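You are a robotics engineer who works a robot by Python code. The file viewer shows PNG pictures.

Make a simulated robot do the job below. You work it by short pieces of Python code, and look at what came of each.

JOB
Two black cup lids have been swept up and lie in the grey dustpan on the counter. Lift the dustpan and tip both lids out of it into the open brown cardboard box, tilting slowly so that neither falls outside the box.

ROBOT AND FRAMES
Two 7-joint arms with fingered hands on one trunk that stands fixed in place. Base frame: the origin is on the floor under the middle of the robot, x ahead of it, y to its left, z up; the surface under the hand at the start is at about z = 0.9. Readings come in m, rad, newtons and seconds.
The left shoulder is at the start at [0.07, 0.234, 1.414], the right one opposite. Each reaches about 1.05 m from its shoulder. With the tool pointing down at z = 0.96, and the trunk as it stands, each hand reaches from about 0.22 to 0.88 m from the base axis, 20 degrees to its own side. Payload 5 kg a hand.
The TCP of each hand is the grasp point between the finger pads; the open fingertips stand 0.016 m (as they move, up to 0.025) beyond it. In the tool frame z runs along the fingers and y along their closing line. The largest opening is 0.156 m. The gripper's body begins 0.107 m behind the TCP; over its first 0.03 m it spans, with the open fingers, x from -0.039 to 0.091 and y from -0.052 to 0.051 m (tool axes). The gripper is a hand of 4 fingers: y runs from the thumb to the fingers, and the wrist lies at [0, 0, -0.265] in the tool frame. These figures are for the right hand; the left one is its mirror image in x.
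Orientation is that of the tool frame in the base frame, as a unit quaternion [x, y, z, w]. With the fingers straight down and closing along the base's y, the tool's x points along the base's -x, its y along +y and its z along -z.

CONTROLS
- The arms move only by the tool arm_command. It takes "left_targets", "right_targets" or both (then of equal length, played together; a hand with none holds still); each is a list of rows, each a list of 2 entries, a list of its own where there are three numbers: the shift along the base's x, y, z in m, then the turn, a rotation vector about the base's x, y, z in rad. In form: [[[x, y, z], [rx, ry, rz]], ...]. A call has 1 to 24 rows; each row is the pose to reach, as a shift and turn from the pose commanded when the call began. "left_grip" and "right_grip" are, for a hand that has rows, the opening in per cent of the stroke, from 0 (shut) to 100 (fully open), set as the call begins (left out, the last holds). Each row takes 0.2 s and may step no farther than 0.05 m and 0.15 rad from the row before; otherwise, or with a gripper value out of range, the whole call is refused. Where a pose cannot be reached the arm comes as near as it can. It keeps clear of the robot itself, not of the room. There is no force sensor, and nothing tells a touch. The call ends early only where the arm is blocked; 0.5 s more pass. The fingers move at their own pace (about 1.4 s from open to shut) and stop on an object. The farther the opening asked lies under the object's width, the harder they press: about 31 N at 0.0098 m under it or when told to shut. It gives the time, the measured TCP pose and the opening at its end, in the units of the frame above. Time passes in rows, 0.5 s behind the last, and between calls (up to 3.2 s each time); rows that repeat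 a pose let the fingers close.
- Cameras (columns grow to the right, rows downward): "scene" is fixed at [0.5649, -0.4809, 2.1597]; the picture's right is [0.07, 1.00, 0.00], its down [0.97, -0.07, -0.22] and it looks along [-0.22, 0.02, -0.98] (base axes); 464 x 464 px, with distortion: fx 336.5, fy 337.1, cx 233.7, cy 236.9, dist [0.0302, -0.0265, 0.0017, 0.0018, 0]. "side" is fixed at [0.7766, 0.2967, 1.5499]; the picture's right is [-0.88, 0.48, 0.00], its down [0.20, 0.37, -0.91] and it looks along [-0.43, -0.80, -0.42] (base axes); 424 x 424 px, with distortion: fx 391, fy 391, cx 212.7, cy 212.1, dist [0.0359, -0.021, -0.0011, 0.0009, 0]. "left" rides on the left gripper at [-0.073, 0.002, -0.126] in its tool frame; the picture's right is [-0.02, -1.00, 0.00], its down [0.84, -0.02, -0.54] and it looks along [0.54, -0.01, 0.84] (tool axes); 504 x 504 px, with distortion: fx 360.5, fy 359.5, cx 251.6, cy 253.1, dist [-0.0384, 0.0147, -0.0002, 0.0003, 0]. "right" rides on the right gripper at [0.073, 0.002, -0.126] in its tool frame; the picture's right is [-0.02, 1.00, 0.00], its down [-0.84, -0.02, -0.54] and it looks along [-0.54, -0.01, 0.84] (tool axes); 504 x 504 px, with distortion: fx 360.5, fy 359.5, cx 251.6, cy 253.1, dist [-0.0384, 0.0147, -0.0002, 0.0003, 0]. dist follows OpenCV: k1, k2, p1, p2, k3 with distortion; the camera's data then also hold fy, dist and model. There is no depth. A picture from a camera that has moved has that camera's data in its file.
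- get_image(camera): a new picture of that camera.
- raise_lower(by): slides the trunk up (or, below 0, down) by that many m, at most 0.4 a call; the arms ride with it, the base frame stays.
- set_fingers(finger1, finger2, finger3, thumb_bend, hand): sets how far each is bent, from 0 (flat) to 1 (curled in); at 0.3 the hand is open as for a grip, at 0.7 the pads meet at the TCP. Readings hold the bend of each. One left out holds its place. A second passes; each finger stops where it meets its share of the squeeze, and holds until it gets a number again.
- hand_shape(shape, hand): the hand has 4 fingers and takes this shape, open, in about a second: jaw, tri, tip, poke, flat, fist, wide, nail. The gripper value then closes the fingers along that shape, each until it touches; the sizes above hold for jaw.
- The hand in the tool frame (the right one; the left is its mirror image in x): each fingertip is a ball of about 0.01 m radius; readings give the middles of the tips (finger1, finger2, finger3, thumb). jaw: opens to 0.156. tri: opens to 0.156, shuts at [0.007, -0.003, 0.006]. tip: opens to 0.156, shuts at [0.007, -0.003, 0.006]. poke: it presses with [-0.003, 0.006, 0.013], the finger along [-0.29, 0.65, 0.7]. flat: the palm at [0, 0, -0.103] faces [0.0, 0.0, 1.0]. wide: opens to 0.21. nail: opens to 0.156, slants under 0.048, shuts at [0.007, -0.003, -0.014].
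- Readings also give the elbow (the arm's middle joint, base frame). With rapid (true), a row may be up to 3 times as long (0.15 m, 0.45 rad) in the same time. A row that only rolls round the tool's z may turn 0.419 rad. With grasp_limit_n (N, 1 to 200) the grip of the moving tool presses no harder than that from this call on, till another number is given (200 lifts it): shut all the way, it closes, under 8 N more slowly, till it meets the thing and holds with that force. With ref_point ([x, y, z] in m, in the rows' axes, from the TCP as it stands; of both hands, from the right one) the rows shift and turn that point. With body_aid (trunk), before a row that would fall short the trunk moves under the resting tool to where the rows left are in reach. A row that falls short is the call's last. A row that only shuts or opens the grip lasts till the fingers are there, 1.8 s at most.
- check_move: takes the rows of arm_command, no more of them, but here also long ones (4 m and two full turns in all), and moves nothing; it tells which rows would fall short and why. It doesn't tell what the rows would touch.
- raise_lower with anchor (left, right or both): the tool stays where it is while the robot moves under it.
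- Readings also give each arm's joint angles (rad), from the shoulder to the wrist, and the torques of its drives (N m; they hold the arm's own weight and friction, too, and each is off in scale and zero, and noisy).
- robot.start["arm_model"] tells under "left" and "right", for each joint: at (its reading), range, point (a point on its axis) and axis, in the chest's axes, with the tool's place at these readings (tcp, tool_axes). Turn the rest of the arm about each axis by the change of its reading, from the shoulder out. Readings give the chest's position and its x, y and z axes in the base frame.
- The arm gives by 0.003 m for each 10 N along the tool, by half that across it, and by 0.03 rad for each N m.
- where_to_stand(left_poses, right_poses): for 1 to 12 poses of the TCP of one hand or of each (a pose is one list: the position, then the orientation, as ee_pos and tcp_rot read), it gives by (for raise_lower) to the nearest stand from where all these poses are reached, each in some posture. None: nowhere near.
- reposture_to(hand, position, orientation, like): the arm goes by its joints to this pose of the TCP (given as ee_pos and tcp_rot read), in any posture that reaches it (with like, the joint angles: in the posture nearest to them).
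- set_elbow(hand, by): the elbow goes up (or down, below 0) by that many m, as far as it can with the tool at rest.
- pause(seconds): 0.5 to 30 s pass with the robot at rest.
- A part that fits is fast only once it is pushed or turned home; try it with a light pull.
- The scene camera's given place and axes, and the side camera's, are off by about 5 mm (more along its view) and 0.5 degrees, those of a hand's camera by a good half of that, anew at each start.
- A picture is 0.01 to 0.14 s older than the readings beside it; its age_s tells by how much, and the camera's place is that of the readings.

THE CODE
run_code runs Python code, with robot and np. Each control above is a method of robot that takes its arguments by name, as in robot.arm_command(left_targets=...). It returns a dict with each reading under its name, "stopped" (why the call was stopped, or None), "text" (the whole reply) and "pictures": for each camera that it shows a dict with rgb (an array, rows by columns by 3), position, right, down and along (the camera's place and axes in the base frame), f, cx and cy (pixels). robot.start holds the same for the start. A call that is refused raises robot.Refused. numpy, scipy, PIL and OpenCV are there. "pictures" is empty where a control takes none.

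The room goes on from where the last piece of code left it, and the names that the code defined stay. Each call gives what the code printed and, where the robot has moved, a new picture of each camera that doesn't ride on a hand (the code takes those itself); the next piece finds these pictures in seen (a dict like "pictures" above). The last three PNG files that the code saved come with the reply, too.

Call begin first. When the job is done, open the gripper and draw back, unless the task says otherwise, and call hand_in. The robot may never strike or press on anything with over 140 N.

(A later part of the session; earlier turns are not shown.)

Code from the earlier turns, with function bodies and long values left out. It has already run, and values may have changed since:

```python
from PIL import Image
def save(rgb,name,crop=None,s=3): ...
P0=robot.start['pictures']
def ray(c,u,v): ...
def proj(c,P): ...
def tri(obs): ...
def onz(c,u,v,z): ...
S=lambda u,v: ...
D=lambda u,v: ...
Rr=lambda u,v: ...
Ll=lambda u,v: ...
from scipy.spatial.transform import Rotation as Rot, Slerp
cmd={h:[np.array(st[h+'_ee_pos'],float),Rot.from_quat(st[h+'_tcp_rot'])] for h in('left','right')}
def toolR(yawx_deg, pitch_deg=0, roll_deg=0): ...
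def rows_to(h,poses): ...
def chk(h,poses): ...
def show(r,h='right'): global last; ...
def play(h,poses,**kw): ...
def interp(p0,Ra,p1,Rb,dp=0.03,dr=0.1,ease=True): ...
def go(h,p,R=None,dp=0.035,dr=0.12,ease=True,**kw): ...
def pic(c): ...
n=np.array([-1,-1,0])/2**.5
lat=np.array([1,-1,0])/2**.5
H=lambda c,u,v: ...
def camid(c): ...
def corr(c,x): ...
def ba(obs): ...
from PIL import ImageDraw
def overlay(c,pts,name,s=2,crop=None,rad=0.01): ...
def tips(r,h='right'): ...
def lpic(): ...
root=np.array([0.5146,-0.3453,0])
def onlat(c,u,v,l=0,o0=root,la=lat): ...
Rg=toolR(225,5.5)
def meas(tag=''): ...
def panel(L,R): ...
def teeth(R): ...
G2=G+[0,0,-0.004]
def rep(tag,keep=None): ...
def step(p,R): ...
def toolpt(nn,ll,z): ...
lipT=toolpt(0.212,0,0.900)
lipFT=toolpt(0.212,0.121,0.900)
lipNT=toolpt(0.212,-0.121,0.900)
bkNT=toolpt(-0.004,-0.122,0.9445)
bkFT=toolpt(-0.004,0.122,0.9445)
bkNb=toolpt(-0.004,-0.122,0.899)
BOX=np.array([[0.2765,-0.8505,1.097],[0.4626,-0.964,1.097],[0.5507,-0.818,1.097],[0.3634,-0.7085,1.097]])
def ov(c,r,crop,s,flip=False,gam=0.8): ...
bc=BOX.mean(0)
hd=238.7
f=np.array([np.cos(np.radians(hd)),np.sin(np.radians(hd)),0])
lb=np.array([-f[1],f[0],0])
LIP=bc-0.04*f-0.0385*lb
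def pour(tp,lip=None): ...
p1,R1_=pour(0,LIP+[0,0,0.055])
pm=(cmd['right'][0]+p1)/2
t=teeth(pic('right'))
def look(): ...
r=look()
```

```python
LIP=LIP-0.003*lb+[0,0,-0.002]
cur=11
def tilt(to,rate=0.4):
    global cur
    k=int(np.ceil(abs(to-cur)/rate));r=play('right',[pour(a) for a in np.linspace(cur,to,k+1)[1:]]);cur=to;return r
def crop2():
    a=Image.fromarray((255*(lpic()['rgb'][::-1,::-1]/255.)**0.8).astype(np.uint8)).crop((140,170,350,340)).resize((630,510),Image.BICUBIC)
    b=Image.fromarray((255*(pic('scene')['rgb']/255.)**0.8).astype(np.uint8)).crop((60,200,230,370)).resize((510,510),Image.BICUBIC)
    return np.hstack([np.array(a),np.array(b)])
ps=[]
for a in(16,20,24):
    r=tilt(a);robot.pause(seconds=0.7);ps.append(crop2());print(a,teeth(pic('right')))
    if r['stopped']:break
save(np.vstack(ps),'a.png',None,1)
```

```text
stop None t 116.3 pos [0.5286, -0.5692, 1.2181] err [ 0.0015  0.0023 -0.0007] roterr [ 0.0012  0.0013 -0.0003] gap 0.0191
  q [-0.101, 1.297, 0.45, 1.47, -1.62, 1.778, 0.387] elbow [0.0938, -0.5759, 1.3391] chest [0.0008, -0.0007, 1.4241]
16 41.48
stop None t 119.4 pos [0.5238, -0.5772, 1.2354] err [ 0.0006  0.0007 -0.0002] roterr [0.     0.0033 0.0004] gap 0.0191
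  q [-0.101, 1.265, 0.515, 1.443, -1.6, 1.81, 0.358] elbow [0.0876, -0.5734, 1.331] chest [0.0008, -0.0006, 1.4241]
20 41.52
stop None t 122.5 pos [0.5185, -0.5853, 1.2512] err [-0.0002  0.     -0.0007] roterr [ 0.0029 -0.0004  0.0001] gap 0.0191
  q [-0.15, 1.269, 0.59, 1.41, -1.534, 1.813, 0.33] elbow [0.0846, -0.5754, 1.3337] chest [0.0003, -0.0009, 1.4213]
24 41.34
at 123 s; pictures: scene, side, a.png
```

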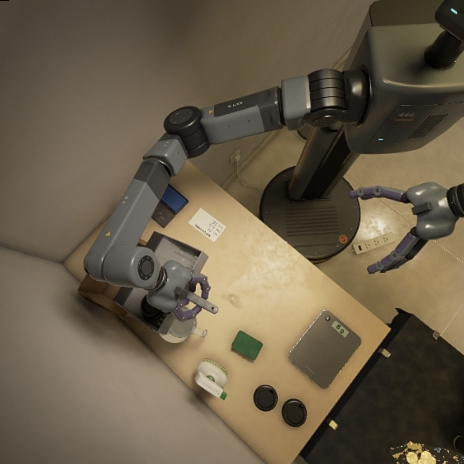

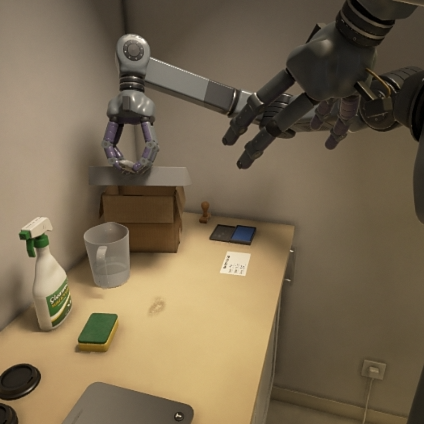

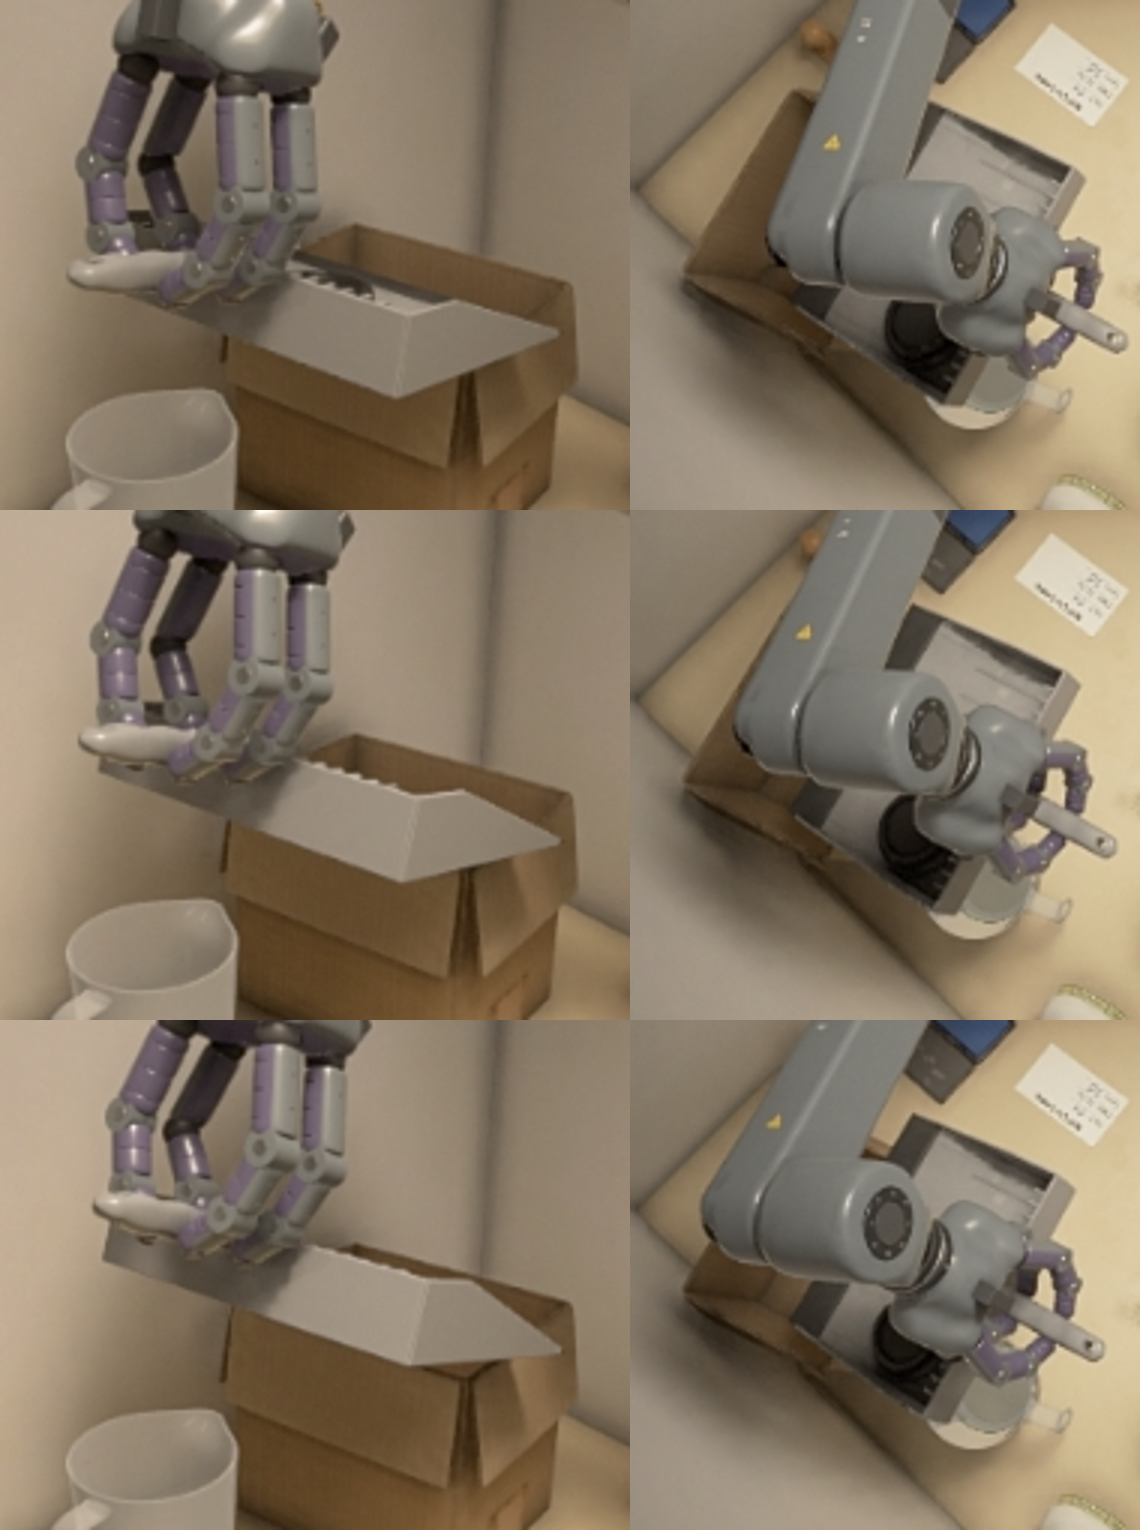

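```python
ps=[]
for a in(27,30,33):
    r=tilt(a,0.3);robot.pause(seconds=1.0);ps.append(crop2());print(a,teeth(pic('right')))
    if r['stopped']:break
save(np.vstack(ps),'a.png',None,1)
```

```text
stop None t 125.6 pos [0.515, -0.5896, 1.2638] err [0.0001 0.0019 0.0002] roterr [-0.0003  0.0034 -0.0009] gap 0.0179
  q [-0.14, 1.258, 0.616, 1.382, -1.513, 1.836, 0.312] elbow [0.0834, -0.5751, 1.3285] chest [0.0005, -0.0009, 1.4213]
27 40.92
stop None t 128.9 pos [0.5107, -0.5982, 1.2736] err [-0.0002 -0.0001 -0.0014] roterr [ 0.0011  0.007  -0.0001] gap 0.0184
  q [-0.129, 1.244, 0.644, 1.353, -1.489, 1.859, 0.295] elbow [0.0836, -0.5731, 1.324] chest [0.0005, -0.001, 1.4213]
30 40.96
stop None t 132.4 pos [0.5064, -0.6056, 1.286] err [-0.0001 -0.0003  0.0001] roterr [-0.0052  0.0006 -0.0008] gap 0.0184
  q [-0.178, 1.251, 0.693, 1.325, -1.433, 1.85, 0.269] elbow [0.0749, -0.5733, 1.3279] chest [0.0002, -0.0009, 1.4238]
33 40.96
at 133 s; pictures: scene, side, a.png
```

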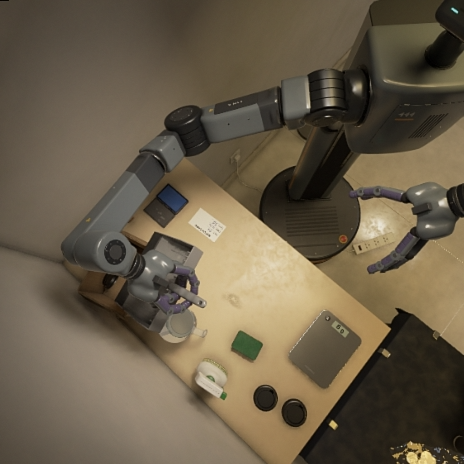

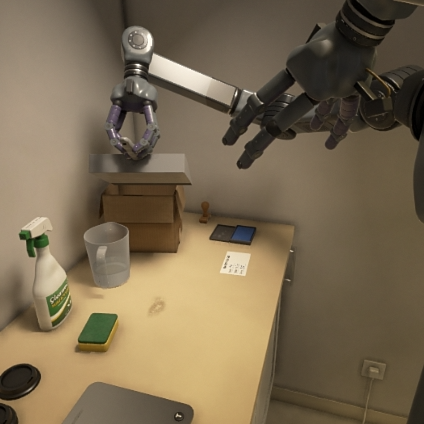

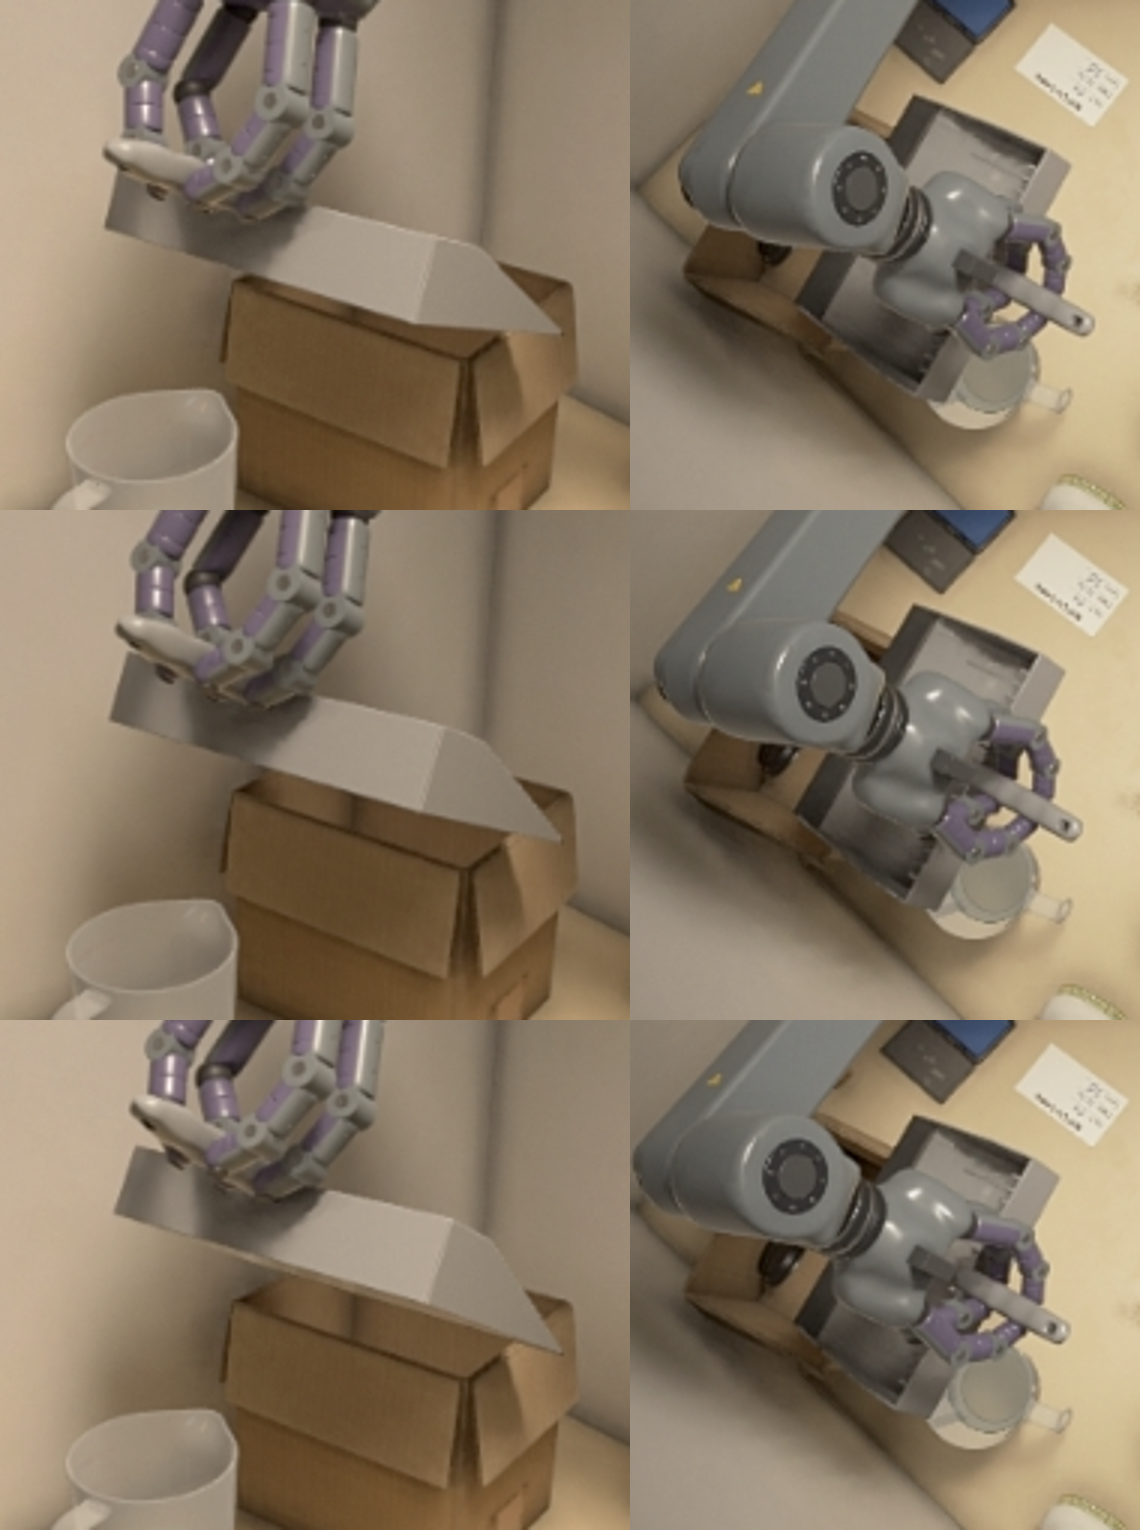

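```python
ps=[]
r=tilt(39,0.4);robot.pause(seconds=1.5);ps.append(crop2());print(teeth(pic('right')))
r=tilt(24,0.8);print(teeth(pic('right')))
go('right',*pour(4,LIP+[0,0,0.055]),dp=0.01,dr=0.025);ps.append(crop2());R7=pic('right');print(teeth(R7))
save(np.vstack(ps),'a.png',None,1);save(R7['rgb'],'b.png',None,1.5)
```

```text
stop None t 136.8 pos [0.4972, -0.6203, 1.305] err [ 0.0003  0.0008 -0.0015] roterr [ 0.0004 -0.0017 -0.0027] gap 0.0184
  q [-0.152, 1.23, 0.733, 1.251, -1.382, 1.892, 0.23] elbow [0.0816, -0.5708, 1.3229] chest [-0.0, -0.0008, 1.4238]
40.92
stop None t 142.4 pos [0.5187, -0.5852, 1.251] err [ 0.      0.0001 -0.0009] roterr [ 0.0027 -0.     -0.0009] gap 0.0173
  q [-0.243, 1.306, 0.634, 1.41, -1.484, 1.777, 0.328] elbow [0.0762, -0.5815, 1.3422] chest [-0.0001, -0.0012, 1.4206]
40.9
stop None t 146.7 pos [0.535, -0.558, 1.2204] err [ 0.      0.0005 -0.0004] roterr [ 0.0014 -0.0028 -0.0014] gap 0.0176
  q [-0.316, 1.588, 0.433, 1.508, -1.497, 1.655, 0.496] elbow [0.1051, -0.5863, 1.4312] chest [-0.0, -0.001, 1.4206]
40.76
at 147 s; pictures: scene, side, a.png, b.png
```

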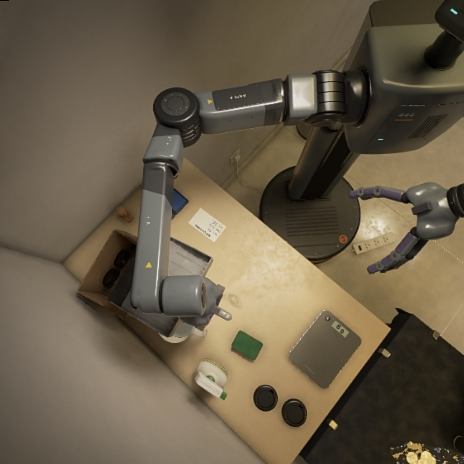

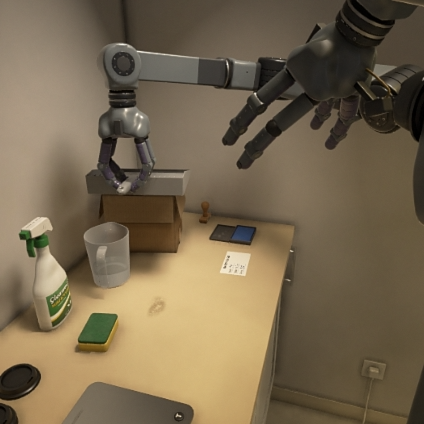

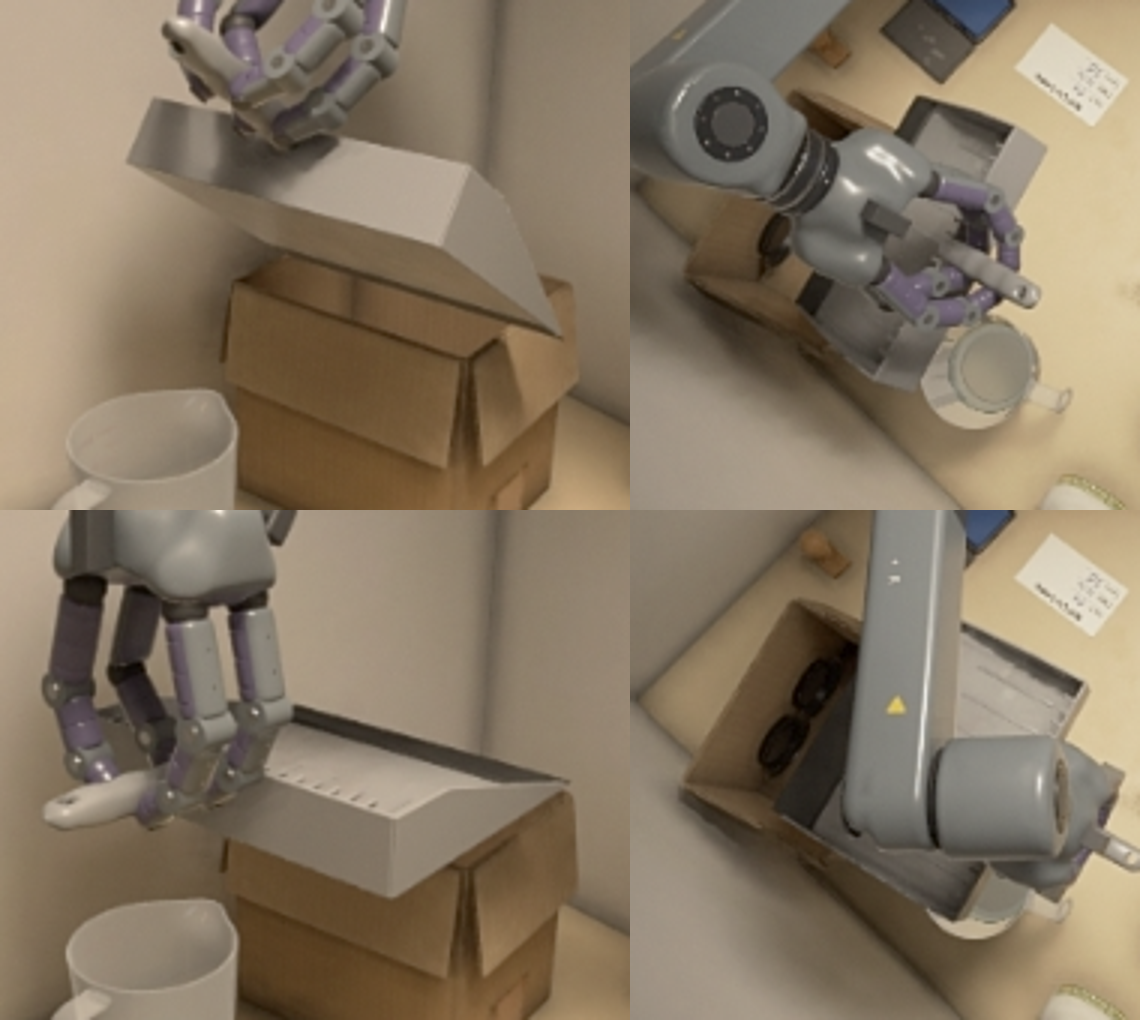

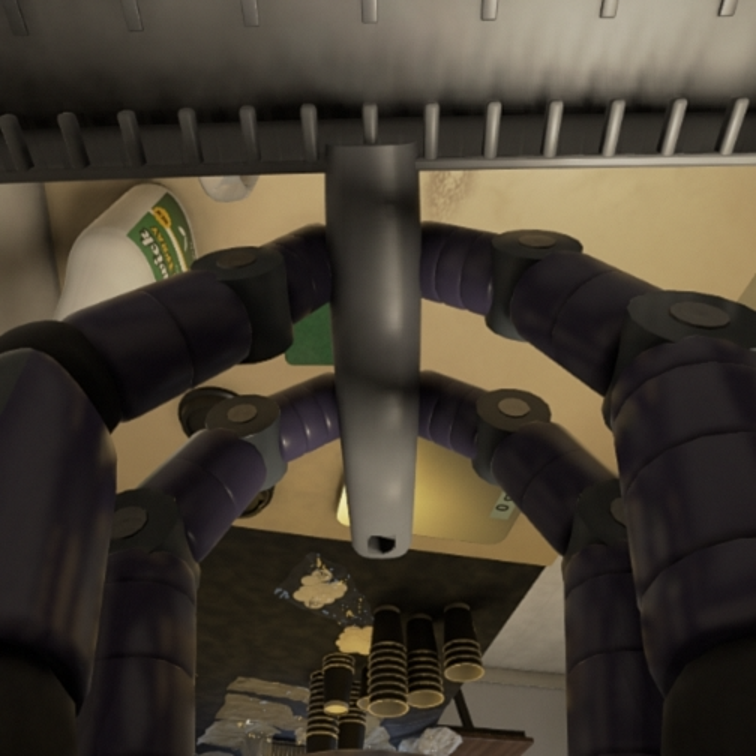

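```python
go('right',pm,toolR((225+hd)/2,1),dp=0.015,dr=0.03);print(teeth(pic('right')))
go('left',[0.40,-0.04,1.17],toolR(280,-25));go('left',[0.39,-0.13,1.0],toolR(315,-45))
go('right',G2+[0,0,0.22],toolR(225,2),dp=0.015,dr=0.03);print(teeth(pic('right')))
go('right',G2+[0,0,0.10],toolR(225,2.5),dp=0.015,dr=0.03);print(teeth(pic('right')))
go('right',G2+[0,0,0.03],toolR(225,3),dp=0.01,dr=0.03);print(teeth(pic('right')))
r=robot.pause(seconds=0.5)
ov(lpic(),r,(130,130,504,400),3,True).save('a.png');ov(pic('side'),r,(100,240,280,380),5).save('b.png')
```

```text
stop None t 149.5 pos [0.5448, -0.4333, 1.205] err [ 0.0007  0.0021 -0.0013] roterr [-0.0013 -0.001  -0.    ] gap 0.0176
  q [-0.433, 1.819, 0.394, 1.717, -1.347, 1.471, 0.904] elbow [0.1393, -0.5712, 1.4962] chest [-0.0002, -0.0009, 1.4206]
40.6
stop None t 152.1 pos [0.3993, -0.04, 1.1703] err [-0.0007  0.      0.0003] roterr [-0.0015  0.0022 -0.0069] gap 0.1557
  q [1.63, 0.901, -1.672, 2.229, -1.536, 1.068, 1.485] elbow [0.3142, 0.4848, 1.4355] chest [0.0004, -0.0009, 1.4235]
stop None t 154.3 pos [0.3902, -0.1318, 1.0011] err [ 0.0002 -0.0018  0.0011] roterr [ 0.005  -0.0006  0.0011] gap 0.1557
  q [1.155, 0.6, -1.778, 2.274, -2.838, 1.079, 2.745] elbow [0.3485, 0.4038, 1.2919] chest [0.0004, -0.0009, 1.4222]
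stop None t 157.3 pos [0.5493, -0.3134, 1.1684] err [-0.     -0.0004  0.0004] roterr [ 0.0024  0.0013 -0.0039] gap 0.0172
  q [-0.627, 2.054, 0.468, 1.84, -1.229, 1.241, 1.26] elbow [0.1955, -0.5379, 1.5446] chest [-0.0003, -0.0005, 1.42]
40.54
stop None t 160.0 pos [0.5496, -0.3117, 1.0479] err [ 0.0003  0.0013 -0.0001] roterr [ 0.0004  0.0027 -0.0058] gap 0.0172
  q [-0.869, 2.11, 0.445, 1.803, -1.299, 0.99, 1.283] elbow [0.2361, -0.5261, 1.5223] chest [-0.0004, -0.0003, 1.4205]
40.52
stop None t 162.7 pos [0.5496, -0.3116, 0.9773] err [ 0.0003  0.0014 -0.0007] roterr [-0.0001  0.0004 -0.0032] gap 0.0172
  q [-0.986, 2.236, 0.358, 1.74, -1.23, 0.777, 1.262] elbow [0.2769, -0.5031, 1.5204] chest [0.0008, 0.0, 1.4203]
40.5
at 163 s; pictures: scene, side, a.png, b.png
```

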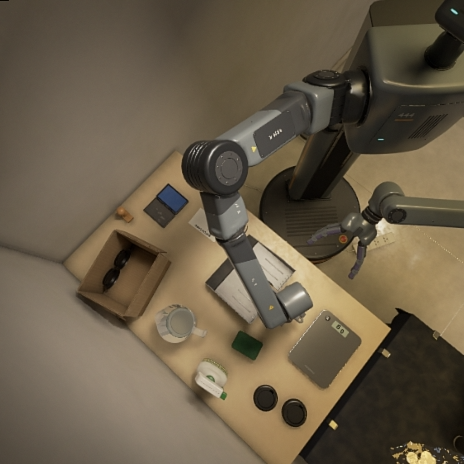

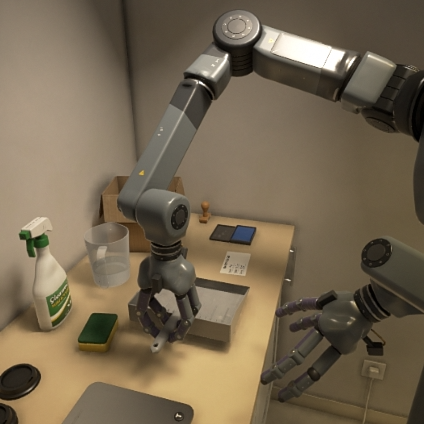

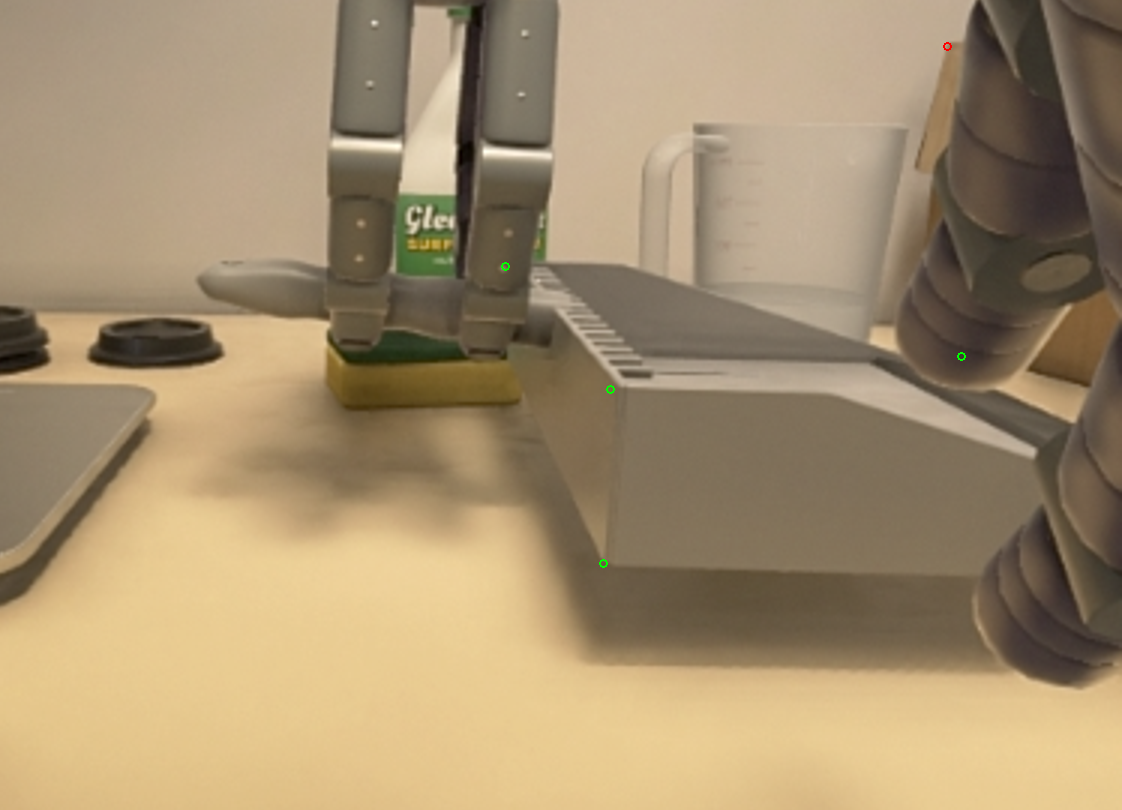

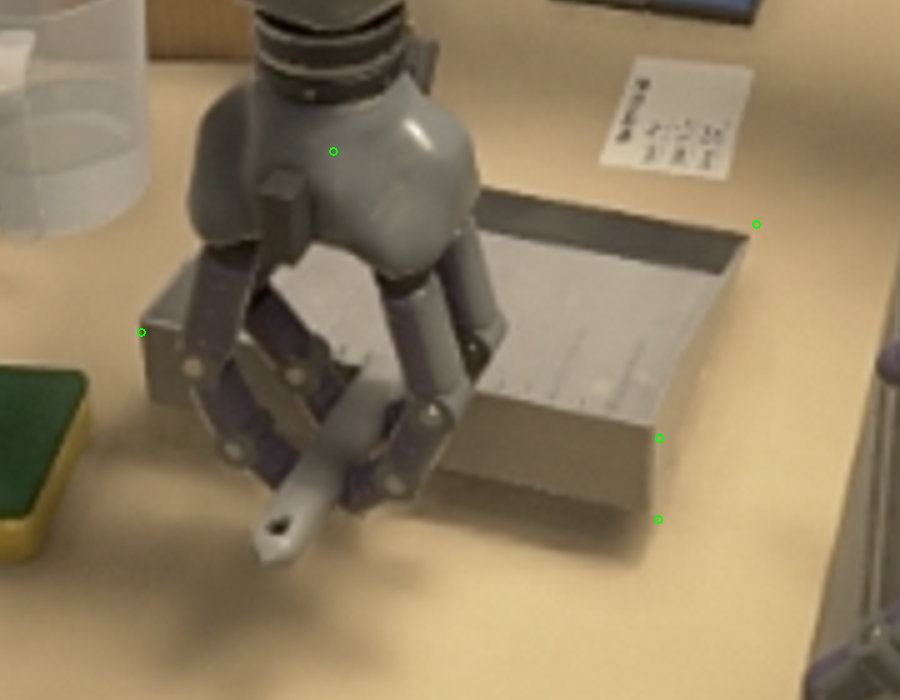

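```python
go('right',G2+[0,0,0.008],toolR(225,2.3),dp=0.005,dr=0.02)
go('right',G2+[0,0,0.0015],toolR(225,2.5),dp=0.002,dr=0.02)
ps=[];r=rep('down',ps)
ov(lpic(),r,(130,130,504,400),3,True).save('a.png');ov(pic('side'),r,(100,240,280,380),5).save('b.png')
```

```text
stop None t 165.0 pos [0.5492, -0.3113, 0.9552] err [-0.0001  0.0017 -0.0008] roterr [-0.0009 -0.0013 -0.0014] gap 0.0172
  q [-1.045, 2.272, 0.363, 1.709, -1.229, 0.744, 1.271] elbow [0.2883, -0.4938, 1.513] chest [0.0006, -0.0001, 1.4203]
stop None t 166.3 pos [0.5494, -0.312, 0.9486] err [ 0.0001  0.001  -0.0009] roterr [ 0.0008 -0.0036 -0.0032] gap 0.0172
  q [-1.059, 2.271, 0.365, 1.703, -1.229, 0.726, 1.267] elbow [0.2879, -0.4969, 1.508] chest [0.001, 0.0002, 1.4203]
down z 0.9494 teeth 40.48 gap 0.0172 tips [ 0.0141  0.004   0.0132  0.0044 -0.0138  0.0043 -0.014   0.0038] tq [24.2, 5.15, 14.75, -2.58, 0.84, 0.2, 0.04]
at 167 s; pictures: scene, side, a.png, b.png
```

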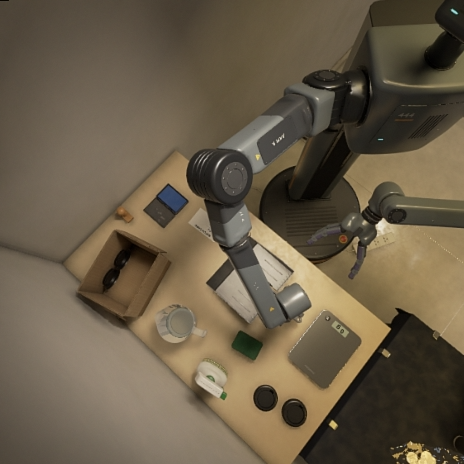

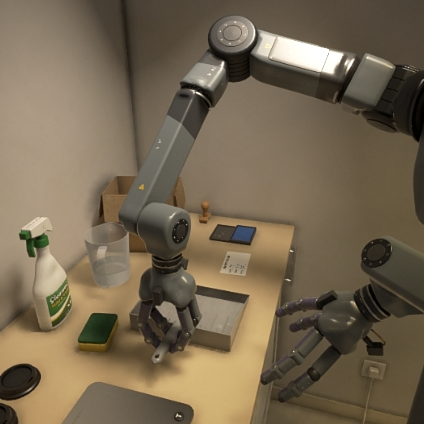

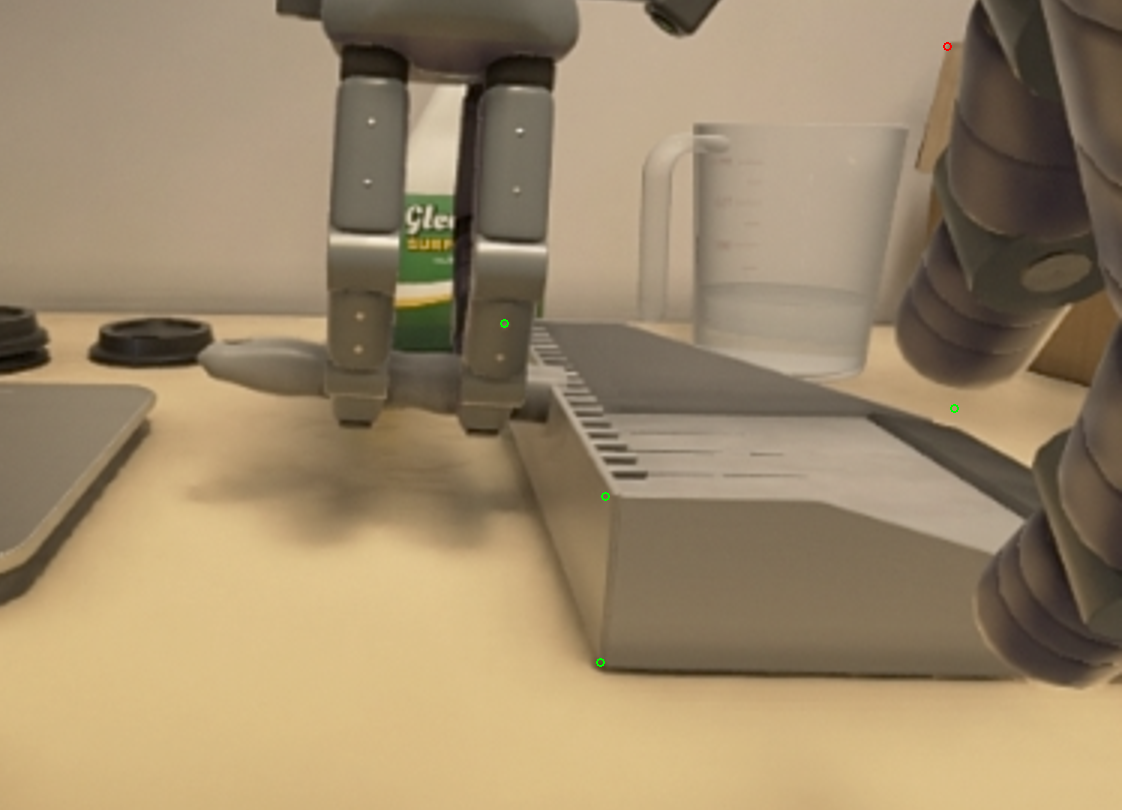

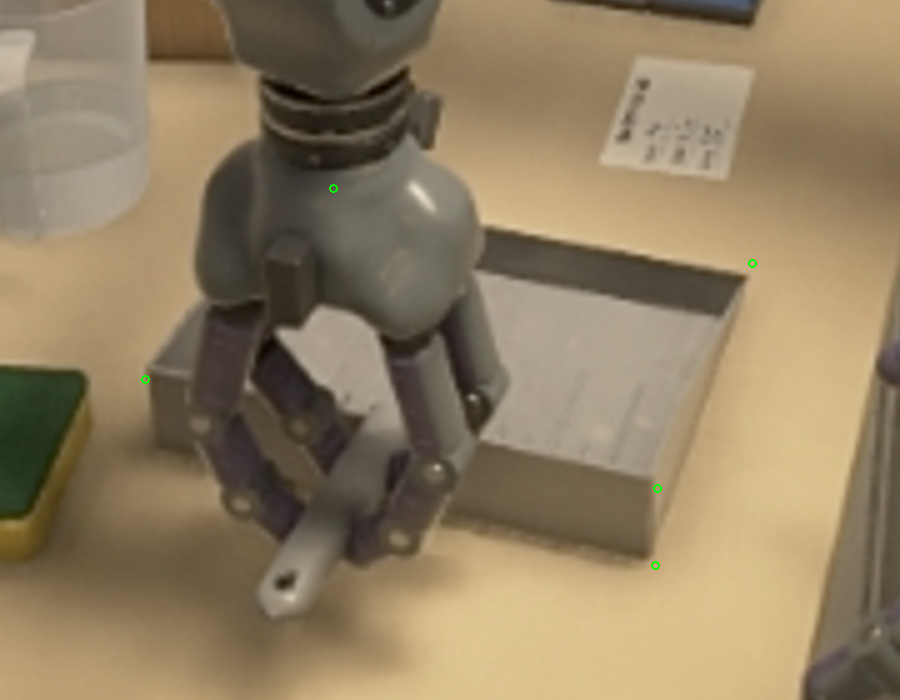

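```python
go('right',G2+[0,0,-0.0008],toolR(225,2.5),dp=0.002,dr=0.02);rep('down')
play('right',[tuple(cmd['right'])]*5,right_grip=40)
go('right',G2+[0,0,0.12],toolR(225,0),dp=0.02)
go('left',[0.40,-0.04,1.17],toolR(280,-25));go('left',[0.42,0.16,1.35],toolR(220,0))
go('right',[0.48,-0.33,1.30],toolR(225,0),right_grip=100)
robot.pause(seconds=1)
sc=pic('scene');sd=pic('side')
a=np.hstack([P0['scene']['rgb'][170:464,50:400],sc['rgb'][170:464,50:400]]);b=np.hstack([P0['side']['rgb'][150:424,0:350],sd['rgb'][150:424,0:350]])
save(np.vstack([a,b]),'a.png',None,2.2)
save(255*(sc['rgb']/255.)**0.6,'b.png',(65,215,185,335),7)
```

```text
stop None t 167.6 pos [0.5496, -0.3111, 0.9464] err [ 0.0003  0.0019 -0.0008] roterr [-0.0007  0.     -0.0014] gap 0.0172
  q [-1.068, 2.274, 0.367, 1.698, -1.227, 0.724, 1.265] elbow [0.2938, -0.4978, 1.5074] chest [0.0008, 0.0, 1.4203]
down z 0.9464 teeth 40.56 gap 0.0172 tips [ 0.0141  0.004   0.0132  0.0044 -0.0138  0.0043 -0.014   0.0038] tq [24.7, 4.79, 14.28, -2.75, 0.73, 0.11, 0.1]
stop None t 170.3 pos [0.5485, -0.312, 0.9469] err [-0.0008  0.001  -0.0003] roterr [-0.0015  0.0019 -0.0013] gap 0.0618
  q [-1.066, 2.274, 0.367, 1.696, -1.225, 0.728, 1.264] elbow [0.2938, -0.4978, 1.5074] chest [0.0006, 0.0002, 1.4203]
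stop None t 172.8 pos [0.5494, -0.3111, 1.0672] err [ 0.0001  0.0019 -0.0008] roterr [-0.0018 -0.0008 -0.0014] gap 0.0618
  q [-0.768, 2.232, 0.326, 1.801, -1.173, 0.972, 1.257] elbow [0.2452, -0.5047, 1.5573] chest [0.0008, 0.0004, 1.4203]
stop None t 174.9 pos [0.3987, -0.0407, 1.1706] err [-0.0013 -0.0007  0.0006] roterr [ 0.0016 -0.0018 -0.0001] gap 0.1557
  q [1.686, 0.897, -1.709, 2.236, -1.517, 1.054, 1.499] elbow [0.3135, 0.489, 1.4426] chest [-0.0005, -0.0007, 1.4194]
stop None t 178.5 pos [0.4201, 0.1594, 1.3488] err [ 0.0001 -0.0006 -0.0012] roterr [ 0.0038  0.0014 -0.0021] gap 0.1557
  q [1.927, 1.087, -1.485, 2.082, -1.223, 1.836, 0.175] elbow [0.2499, 0.528, 1.4957] chest [-0.0002, -0.0007, 1.4259]
stop None t 181.5 pos [0.479, -0.3289, 1.3] err [-0.001   0.0011  0.    ] roterr [-0.0018 -0.0008 -0.0014] gap 0.1556
  q [-0.099, 2.007, 0.239, 1.965, -1.124, 1.52, 1.246] elbow [0.1155, -0.5499, 1.5721] chest [0.0005, -0.0007, 1.4209]
at 183 s; pictures: scene, side, a.png, b.png
```

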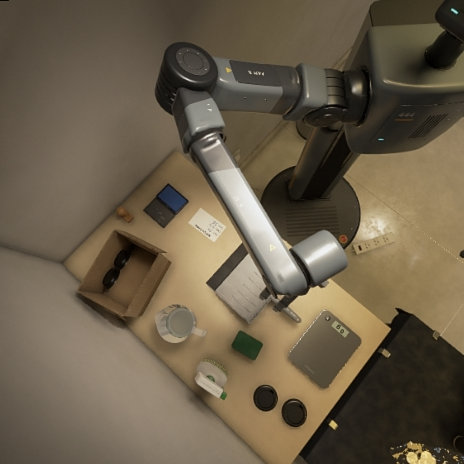

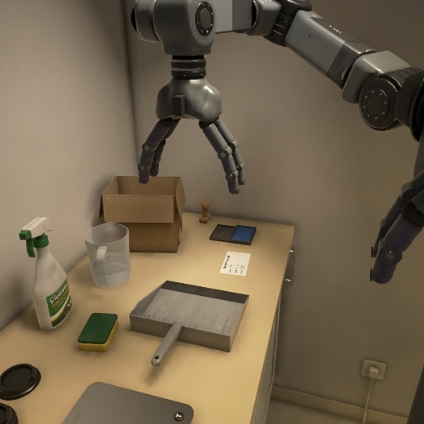

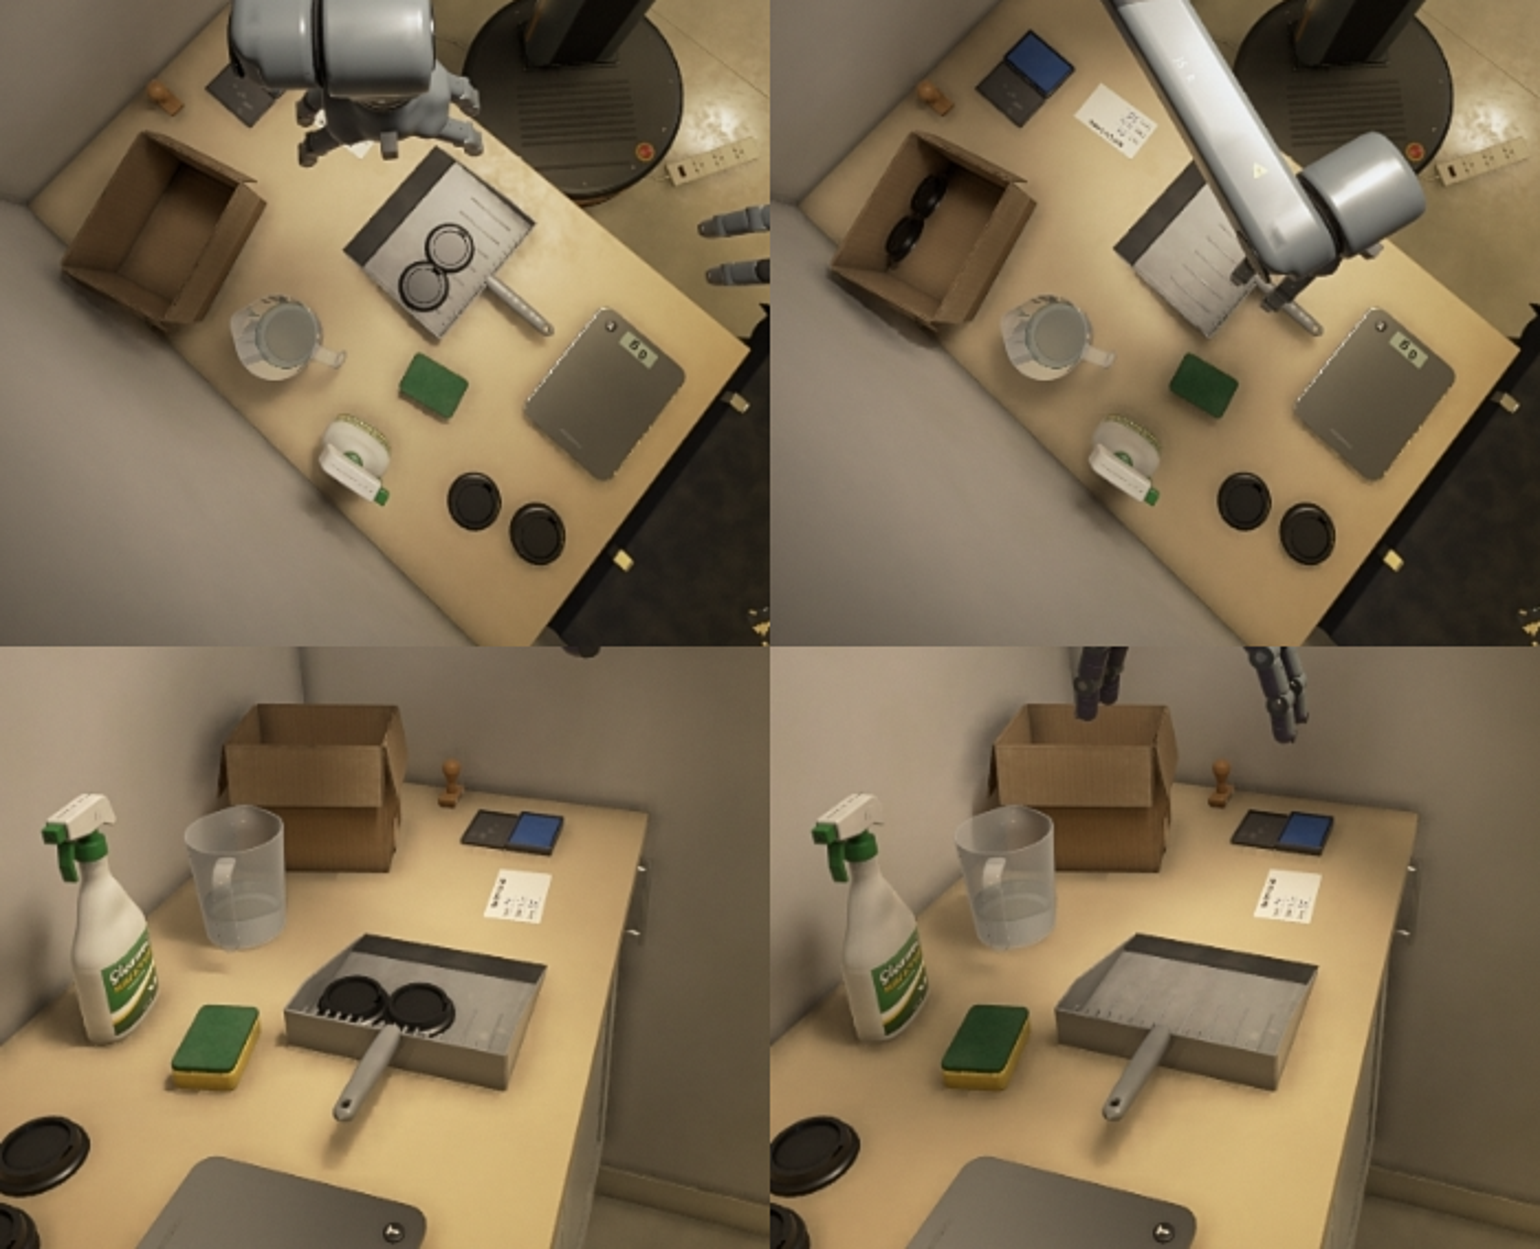

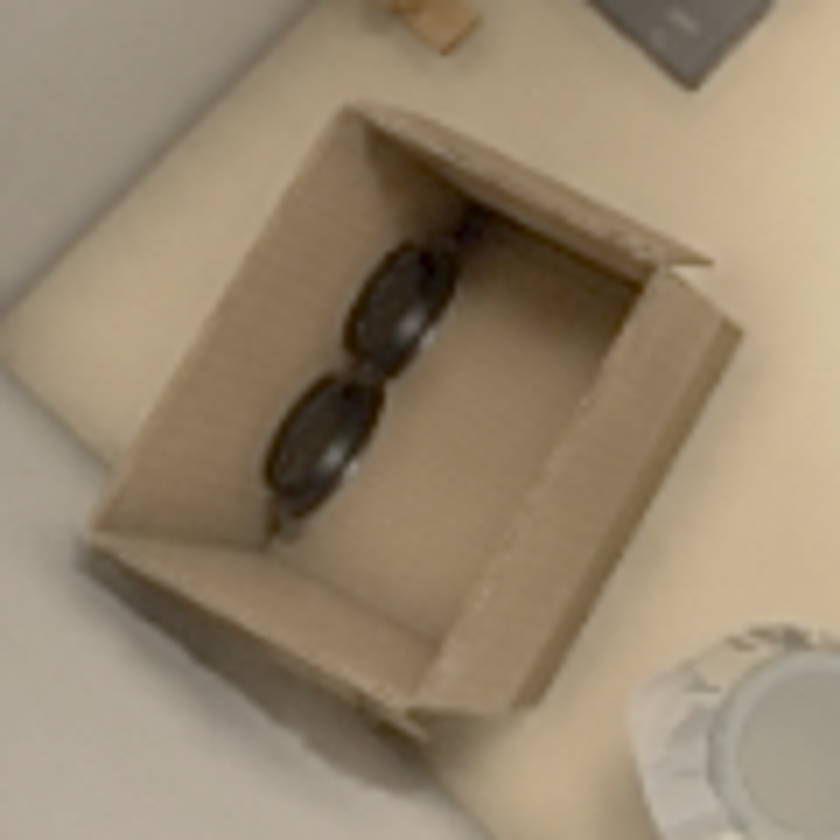

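Request:
hand_in()

```text
Handed in.
```

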